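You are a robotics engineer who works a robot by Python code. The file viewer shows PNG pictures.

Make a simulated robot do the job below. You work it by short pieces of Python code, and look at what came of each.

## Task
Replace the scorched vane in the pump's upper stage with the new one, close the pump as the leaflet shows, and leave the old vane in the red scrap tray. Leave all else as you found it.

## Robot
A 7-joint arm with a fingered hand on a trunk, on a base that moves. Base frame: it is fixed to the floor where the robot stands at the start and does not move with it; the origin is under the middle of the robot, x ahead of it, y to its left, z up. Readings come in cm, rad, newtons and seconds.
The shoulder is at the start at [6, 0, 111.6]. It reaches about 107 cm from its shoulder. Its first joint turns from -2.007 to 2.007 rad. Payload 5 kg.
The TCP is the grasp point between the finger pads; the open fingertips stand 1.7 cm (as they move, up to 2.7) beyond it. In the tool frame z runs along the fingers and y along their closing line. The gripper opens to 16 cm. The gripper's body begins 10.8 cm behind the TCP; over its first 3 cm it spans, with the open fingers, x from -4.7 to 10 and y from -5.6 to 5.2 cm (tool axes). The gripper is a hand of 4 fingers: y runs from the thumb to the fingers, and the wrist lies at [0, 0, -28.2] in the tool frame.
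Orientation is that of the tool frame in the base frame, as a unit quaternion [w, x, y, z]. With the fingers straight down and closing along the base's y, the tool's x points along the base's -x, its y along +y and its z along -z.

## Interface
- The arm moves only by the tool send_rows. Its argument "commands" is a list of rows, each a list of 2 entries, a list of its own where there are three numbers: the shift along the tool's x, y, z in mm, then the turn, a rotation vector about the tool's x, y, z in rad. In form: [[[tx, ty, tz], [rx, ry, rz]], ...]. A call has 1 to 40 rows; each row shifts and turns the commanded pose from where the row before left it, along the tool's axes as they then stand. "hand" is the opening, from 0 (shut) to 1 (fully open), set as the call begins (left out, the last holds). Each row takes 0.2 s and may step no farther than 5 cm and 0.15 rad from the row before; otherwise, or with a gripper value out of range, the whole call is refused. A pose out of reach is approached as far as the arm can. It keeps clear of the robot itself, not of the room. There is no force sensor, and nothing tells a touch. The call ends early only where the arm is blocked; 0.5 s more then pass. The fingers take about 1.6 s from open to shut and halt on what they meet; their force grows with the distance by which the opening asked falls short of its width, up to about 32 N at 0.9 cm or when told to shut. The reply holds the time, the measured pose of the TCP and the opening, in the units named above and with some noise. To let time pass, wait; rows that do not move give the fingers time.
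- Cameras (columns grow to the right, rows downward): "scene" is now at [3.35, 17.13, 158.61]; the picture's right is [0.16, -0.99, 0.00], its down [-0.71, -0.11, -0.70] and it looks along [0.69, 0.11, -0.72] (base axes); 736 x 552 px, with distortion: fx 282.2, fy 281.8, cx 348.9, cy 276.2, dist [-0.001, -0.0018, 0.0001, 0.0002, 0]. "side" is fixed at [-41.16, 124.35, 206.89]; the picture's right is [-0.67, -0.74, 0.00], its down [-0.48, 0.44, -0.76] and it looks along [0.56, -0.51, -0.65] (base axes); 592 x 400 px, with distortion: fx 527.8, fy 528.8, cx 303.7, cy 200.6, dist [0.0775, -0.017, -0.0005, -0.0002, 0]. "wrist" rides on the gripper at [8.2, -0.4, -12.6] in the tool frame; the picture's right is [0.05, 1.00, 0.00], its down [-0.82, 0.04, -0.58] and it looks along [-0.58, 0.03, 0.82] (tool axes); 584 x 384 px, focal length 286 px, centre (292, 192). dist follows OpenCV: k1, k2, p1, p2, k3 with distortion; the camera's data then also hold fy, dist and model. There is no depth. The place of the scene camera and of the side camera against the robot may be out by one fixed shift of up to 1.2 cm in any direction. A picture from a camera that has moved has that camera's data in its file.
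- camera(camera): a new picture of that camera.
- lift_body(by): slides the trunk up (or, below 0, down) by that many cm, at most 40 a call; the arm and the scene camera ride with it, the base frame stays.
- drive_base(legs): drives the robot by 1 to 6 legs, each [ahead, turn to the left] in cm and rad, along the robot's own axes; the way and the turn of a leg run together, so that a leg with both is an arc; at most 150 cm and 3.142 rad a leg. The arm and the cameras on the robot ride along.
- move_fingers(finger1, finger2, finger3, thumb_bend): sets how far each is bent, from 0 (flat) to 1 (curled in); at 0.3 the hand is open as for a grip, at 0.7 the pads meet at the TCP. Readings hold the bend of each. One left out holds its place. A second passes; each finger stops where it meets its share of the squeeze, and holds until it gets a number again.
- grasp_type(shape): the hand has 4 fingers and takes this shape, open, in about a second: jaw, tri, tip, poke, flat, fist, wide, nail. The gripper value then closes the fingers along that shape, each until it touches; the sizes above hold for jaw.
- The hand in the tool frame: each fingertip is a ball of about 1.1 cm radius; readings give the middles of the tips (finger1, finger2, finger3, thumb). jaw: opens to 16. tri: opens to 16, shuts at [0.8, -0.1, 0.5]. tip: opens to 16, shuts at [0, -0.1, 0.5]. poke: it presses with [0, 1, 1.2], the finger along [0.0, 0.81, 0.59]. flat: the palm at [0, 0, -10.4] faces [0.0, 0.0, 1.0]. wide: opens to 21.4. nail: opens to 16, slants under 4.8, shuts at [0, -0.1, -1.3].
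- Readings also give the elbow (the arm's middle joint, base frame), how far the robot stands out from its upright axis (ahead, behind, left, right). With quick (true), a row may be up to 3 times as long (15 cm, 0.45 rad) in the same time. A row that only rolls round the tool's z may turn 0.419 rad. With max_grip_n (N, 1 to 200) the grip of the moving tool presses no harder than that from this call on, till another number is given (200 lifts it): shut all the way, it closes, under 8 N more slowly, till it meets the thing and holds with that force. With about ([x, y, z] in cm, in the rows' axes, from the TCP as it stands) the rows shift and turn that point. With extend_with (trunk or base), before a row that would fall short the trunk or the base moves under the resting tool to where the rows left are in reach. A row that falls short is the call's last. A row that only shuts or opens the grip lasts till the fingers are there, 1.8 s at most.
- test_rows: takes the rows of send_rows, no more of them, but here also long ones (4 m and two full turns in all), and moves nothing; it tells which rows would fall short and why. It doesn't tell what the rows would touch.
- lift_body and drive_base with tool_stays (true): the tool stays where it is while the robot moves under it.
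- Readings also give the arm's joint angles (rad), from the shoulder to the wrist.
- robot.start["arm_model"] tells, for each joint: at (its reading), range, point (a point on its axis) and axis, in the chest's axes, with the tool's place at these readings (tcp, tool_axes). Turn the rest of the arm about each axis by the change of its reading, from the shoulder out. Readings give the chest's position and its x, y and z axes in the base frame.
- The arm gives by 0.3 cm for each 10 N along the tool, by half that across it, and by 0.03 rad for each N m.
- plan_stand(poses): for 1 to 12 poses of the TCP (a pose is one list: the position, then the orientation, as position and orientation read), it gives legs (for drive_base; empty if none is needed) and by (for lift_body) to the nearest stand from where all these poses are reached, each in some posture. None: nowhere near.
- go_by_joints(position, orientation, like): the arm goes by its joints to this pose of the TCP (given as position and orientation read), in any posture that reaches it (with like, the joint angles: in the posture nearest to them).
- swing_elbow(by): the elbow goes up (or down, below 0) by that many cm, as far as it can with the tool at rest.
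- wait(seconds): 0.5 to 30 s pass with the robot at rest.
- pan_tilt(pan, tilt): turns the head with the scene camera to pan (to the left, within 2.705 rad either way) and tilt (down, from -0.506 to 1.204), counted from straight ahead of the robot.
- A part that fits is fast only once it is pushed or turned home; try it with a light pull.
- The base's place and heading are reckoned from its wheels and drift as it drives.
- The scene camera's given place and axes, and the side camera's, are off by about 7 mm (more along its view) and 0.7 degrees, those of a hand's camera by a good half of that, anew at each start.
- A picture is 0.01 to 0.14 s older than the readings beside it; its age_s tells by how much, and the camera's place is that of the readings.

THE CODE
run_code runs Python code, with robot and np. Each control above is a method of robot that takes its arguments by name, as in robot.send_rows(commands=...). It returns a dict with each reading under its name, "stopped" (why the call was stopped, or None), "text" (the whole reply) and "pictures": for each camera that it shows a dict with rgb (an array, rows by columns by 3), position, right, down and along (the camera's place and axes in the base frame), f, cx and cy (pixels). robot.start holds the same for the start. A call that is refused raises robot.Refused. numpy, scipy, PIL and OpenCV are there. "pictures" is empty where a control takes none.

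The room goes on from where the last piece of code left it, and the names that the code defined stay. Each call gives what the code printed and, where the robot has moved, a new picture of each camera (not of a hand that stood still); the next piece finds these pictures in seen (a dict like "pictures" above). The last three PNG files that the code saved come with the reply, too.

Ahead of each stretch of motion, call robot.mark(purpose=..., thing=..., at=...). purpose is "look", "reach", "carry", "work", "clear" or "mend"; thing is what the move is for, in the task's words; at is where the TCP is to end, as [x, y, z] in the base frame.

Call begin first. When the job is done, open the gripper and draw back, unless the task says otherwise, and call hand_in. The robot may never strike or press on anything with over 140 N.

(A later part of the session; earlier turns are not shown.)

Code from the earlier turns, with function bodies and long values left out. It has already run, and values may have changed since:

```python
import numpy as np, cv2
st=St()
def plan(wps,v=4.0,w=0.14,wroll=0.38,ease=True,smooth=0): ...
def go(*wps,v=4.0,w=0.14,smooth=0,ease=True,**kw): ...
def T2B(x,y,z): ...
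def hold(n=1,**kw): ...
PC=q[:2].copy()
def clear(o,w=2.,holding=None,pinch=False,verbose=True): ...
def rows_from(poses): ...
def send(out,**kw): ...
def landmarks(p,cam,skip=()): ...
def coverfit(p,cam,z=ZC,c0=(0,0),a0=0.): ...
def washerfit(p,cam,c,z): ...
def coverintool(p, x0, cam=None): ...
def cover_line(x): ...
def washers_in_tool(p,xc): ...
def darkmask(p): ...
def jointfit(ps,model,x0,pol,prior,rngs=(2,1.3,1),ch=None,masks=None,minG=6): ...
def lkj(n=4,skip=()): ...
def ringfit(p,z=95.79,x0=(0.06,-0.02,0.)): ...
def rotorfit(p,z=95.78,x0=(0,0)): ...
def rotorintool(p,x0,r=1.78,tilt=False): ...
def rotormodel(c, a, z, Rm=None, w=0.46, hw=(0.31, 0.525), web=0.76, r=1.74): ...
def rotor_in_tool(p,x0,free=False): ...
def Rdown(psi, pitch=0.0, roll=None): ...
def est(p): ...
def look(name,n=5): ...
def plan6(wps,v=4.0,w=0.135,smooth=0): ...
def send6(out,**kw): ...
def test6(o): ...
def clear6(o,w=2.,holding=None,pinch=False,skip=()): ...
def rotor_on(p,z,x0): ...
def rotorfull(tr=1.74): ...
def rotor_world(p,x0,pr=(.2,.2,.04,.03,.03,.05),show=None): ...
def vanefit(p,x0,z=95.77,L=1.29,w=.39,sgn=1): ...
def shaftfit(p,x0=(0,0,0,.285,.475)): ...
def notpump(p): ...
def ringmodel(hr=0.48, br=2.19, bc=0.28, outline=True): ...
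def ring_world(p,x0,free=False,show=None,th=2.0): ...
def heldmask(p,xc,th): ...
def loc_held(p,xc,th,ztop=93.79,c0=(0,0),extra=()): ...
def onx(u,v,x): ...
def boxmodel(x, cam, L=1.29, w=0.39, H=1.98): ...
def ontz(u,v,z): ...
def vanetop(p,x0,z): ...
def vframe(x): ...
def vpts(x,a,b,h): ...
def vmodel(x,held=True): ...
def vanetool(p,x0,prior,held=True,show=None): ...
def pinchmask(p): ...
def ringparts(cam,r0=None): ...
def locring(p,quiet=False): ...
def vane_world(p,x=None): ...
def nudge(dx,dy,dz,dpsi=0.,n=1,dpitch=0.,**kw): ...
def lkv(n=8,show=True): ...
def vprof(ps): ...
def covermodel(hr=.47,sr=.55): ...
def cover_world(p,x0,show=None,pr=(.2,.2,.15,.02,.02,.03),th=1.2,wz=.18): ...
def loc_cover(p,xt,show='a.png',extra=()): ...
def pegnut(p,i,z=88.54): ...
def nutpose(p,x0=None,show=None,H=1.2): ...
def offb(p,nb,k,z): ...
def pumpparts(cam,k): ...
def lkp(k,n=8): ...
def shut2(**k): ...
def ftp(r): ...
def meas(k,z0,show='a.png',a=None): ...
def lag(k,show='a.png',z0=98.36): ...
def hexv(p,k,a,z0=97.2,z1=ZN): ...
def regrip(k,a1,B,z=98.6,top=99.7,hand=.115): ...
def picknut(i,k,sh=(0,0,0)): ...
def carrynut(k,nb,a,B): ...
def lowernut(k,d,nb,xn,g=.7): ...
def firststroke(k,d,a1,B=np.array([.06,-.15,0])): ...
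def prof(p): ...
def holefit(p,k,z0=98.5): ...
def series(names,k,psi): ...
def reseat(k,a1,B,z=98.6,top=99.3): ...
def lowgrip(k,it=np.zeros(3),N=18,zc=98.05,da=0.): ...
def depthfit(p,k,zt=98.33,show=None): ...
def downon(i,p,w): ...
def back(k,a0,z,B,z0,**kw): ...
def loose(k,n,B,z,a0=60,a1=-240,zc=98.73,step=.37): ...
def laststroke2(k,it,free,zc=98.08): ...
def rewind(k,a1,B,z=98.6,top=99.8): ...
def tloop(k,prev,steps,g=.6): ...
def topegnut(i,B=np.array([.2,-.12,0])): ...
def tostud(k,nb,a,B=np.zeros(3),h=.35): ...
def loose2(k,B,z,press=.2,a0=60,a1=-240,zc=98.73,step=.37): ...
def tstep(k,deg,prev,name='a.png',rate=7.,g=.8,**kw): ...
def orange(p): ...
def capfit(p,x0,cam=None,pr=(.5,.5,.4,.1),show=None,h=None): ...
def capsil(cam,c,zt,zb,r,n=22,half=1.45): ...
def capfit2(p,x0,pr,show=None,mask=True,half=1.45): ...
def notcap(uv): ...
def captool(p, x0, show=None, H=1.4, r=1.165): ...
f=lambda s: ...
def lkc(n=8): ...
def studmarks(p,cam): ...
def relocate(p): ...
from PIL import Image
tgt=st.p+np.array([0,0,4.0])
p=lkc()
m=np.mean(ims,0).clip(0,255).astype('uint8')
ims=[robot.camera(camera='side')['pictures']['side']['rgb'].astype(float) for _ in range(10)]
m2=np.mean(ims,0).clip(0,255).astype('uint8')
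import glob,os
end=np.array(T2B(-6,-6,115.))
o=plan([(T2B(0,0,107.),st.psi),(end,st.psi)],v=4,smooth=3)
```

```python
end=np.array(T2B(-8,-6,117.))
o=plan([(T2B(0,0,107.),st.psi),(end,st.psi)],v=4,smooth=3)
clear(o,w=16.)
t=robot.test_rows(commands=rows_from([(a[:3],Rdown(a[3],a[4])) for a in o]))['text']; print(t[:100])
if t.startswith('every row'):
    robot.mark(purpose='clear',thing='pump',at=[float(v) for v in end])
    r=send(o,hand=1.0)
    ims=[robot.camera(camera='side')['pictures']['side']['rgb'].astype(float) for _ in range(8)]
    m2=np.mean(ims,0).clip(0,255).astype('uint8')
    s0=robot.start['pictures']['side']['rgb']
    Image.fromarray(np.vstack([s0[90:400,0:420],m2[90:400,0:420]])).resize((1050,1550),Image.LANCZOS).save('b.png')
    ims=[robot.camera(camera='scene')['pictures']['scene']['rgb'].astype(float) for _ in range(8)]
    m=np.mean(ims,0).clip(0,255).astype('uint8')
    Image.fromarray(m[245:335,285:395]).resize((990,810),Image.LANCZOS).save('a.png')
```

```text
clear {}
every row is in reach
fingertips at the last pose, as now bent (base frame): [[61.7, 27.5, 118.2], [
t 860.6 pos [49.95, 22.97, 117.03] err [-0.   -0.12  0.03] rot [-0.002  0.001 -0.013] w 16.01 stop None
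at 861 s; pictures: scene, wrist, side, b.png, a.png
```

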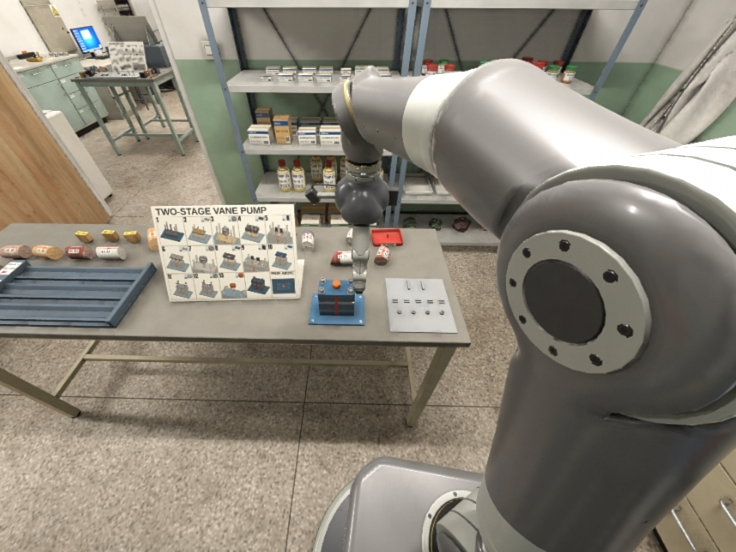

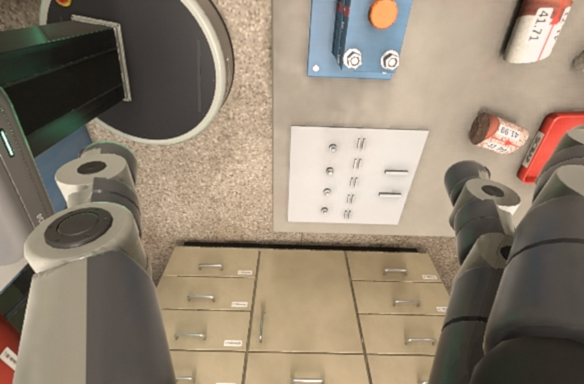

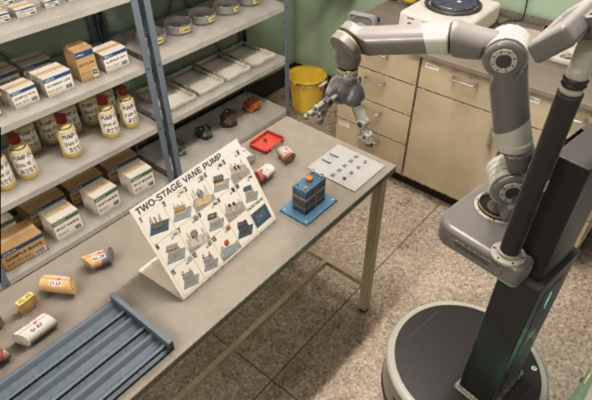

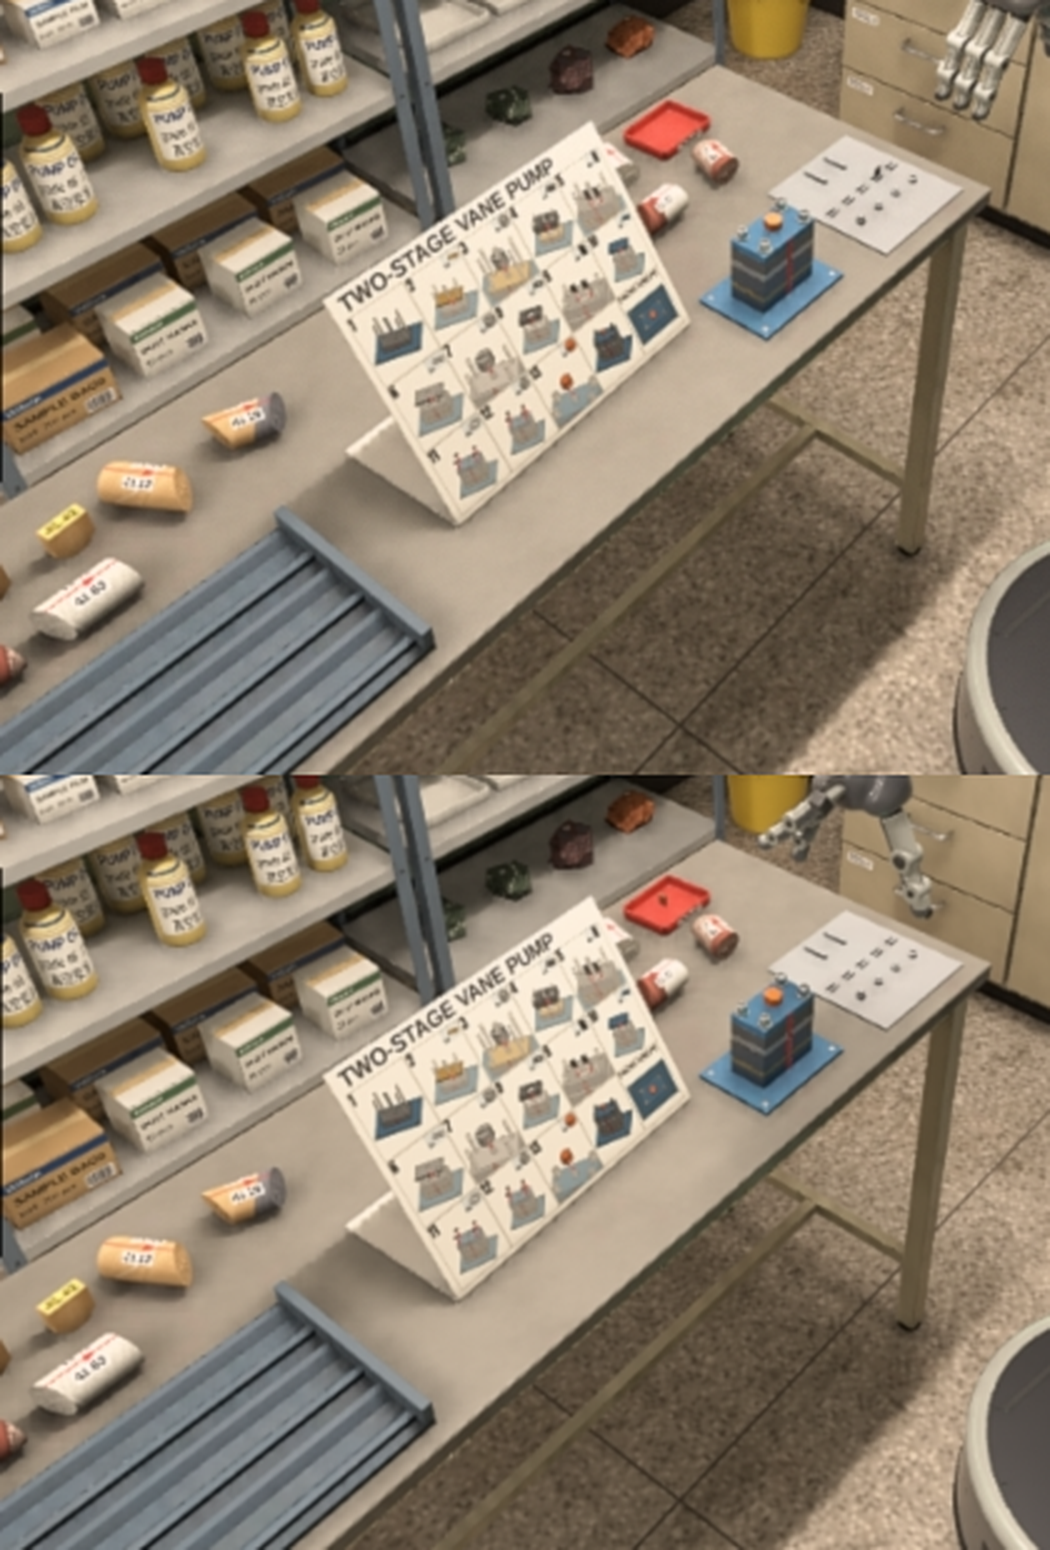

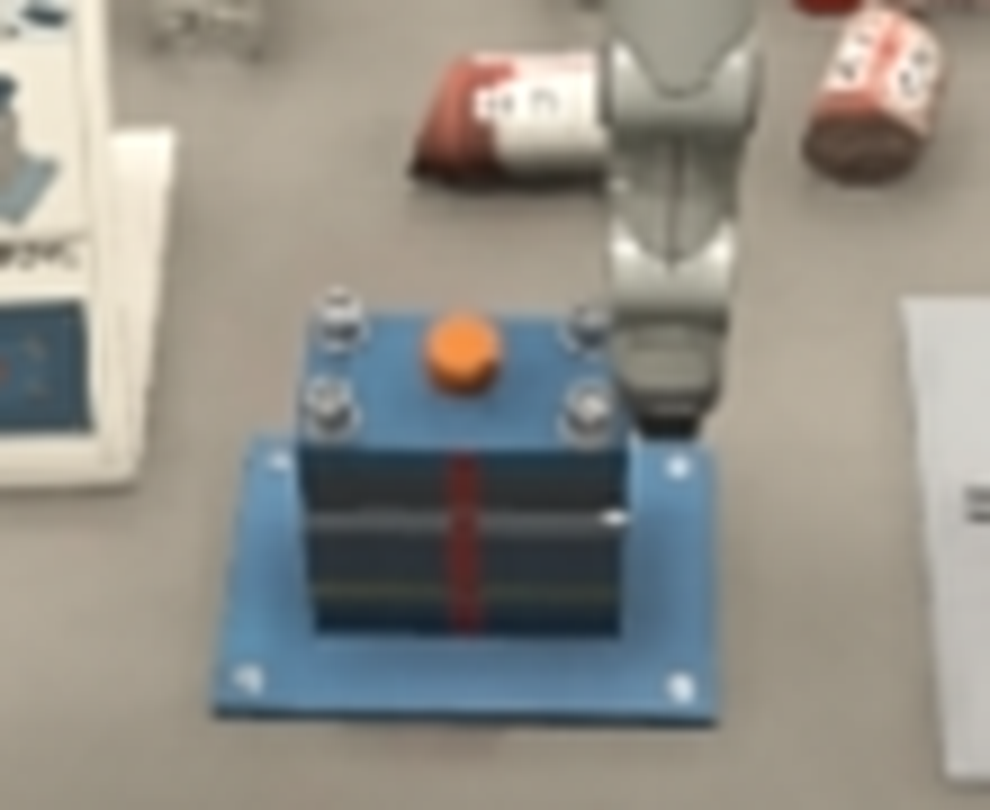

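Request:
hand_in()

```text
Handed in.
```

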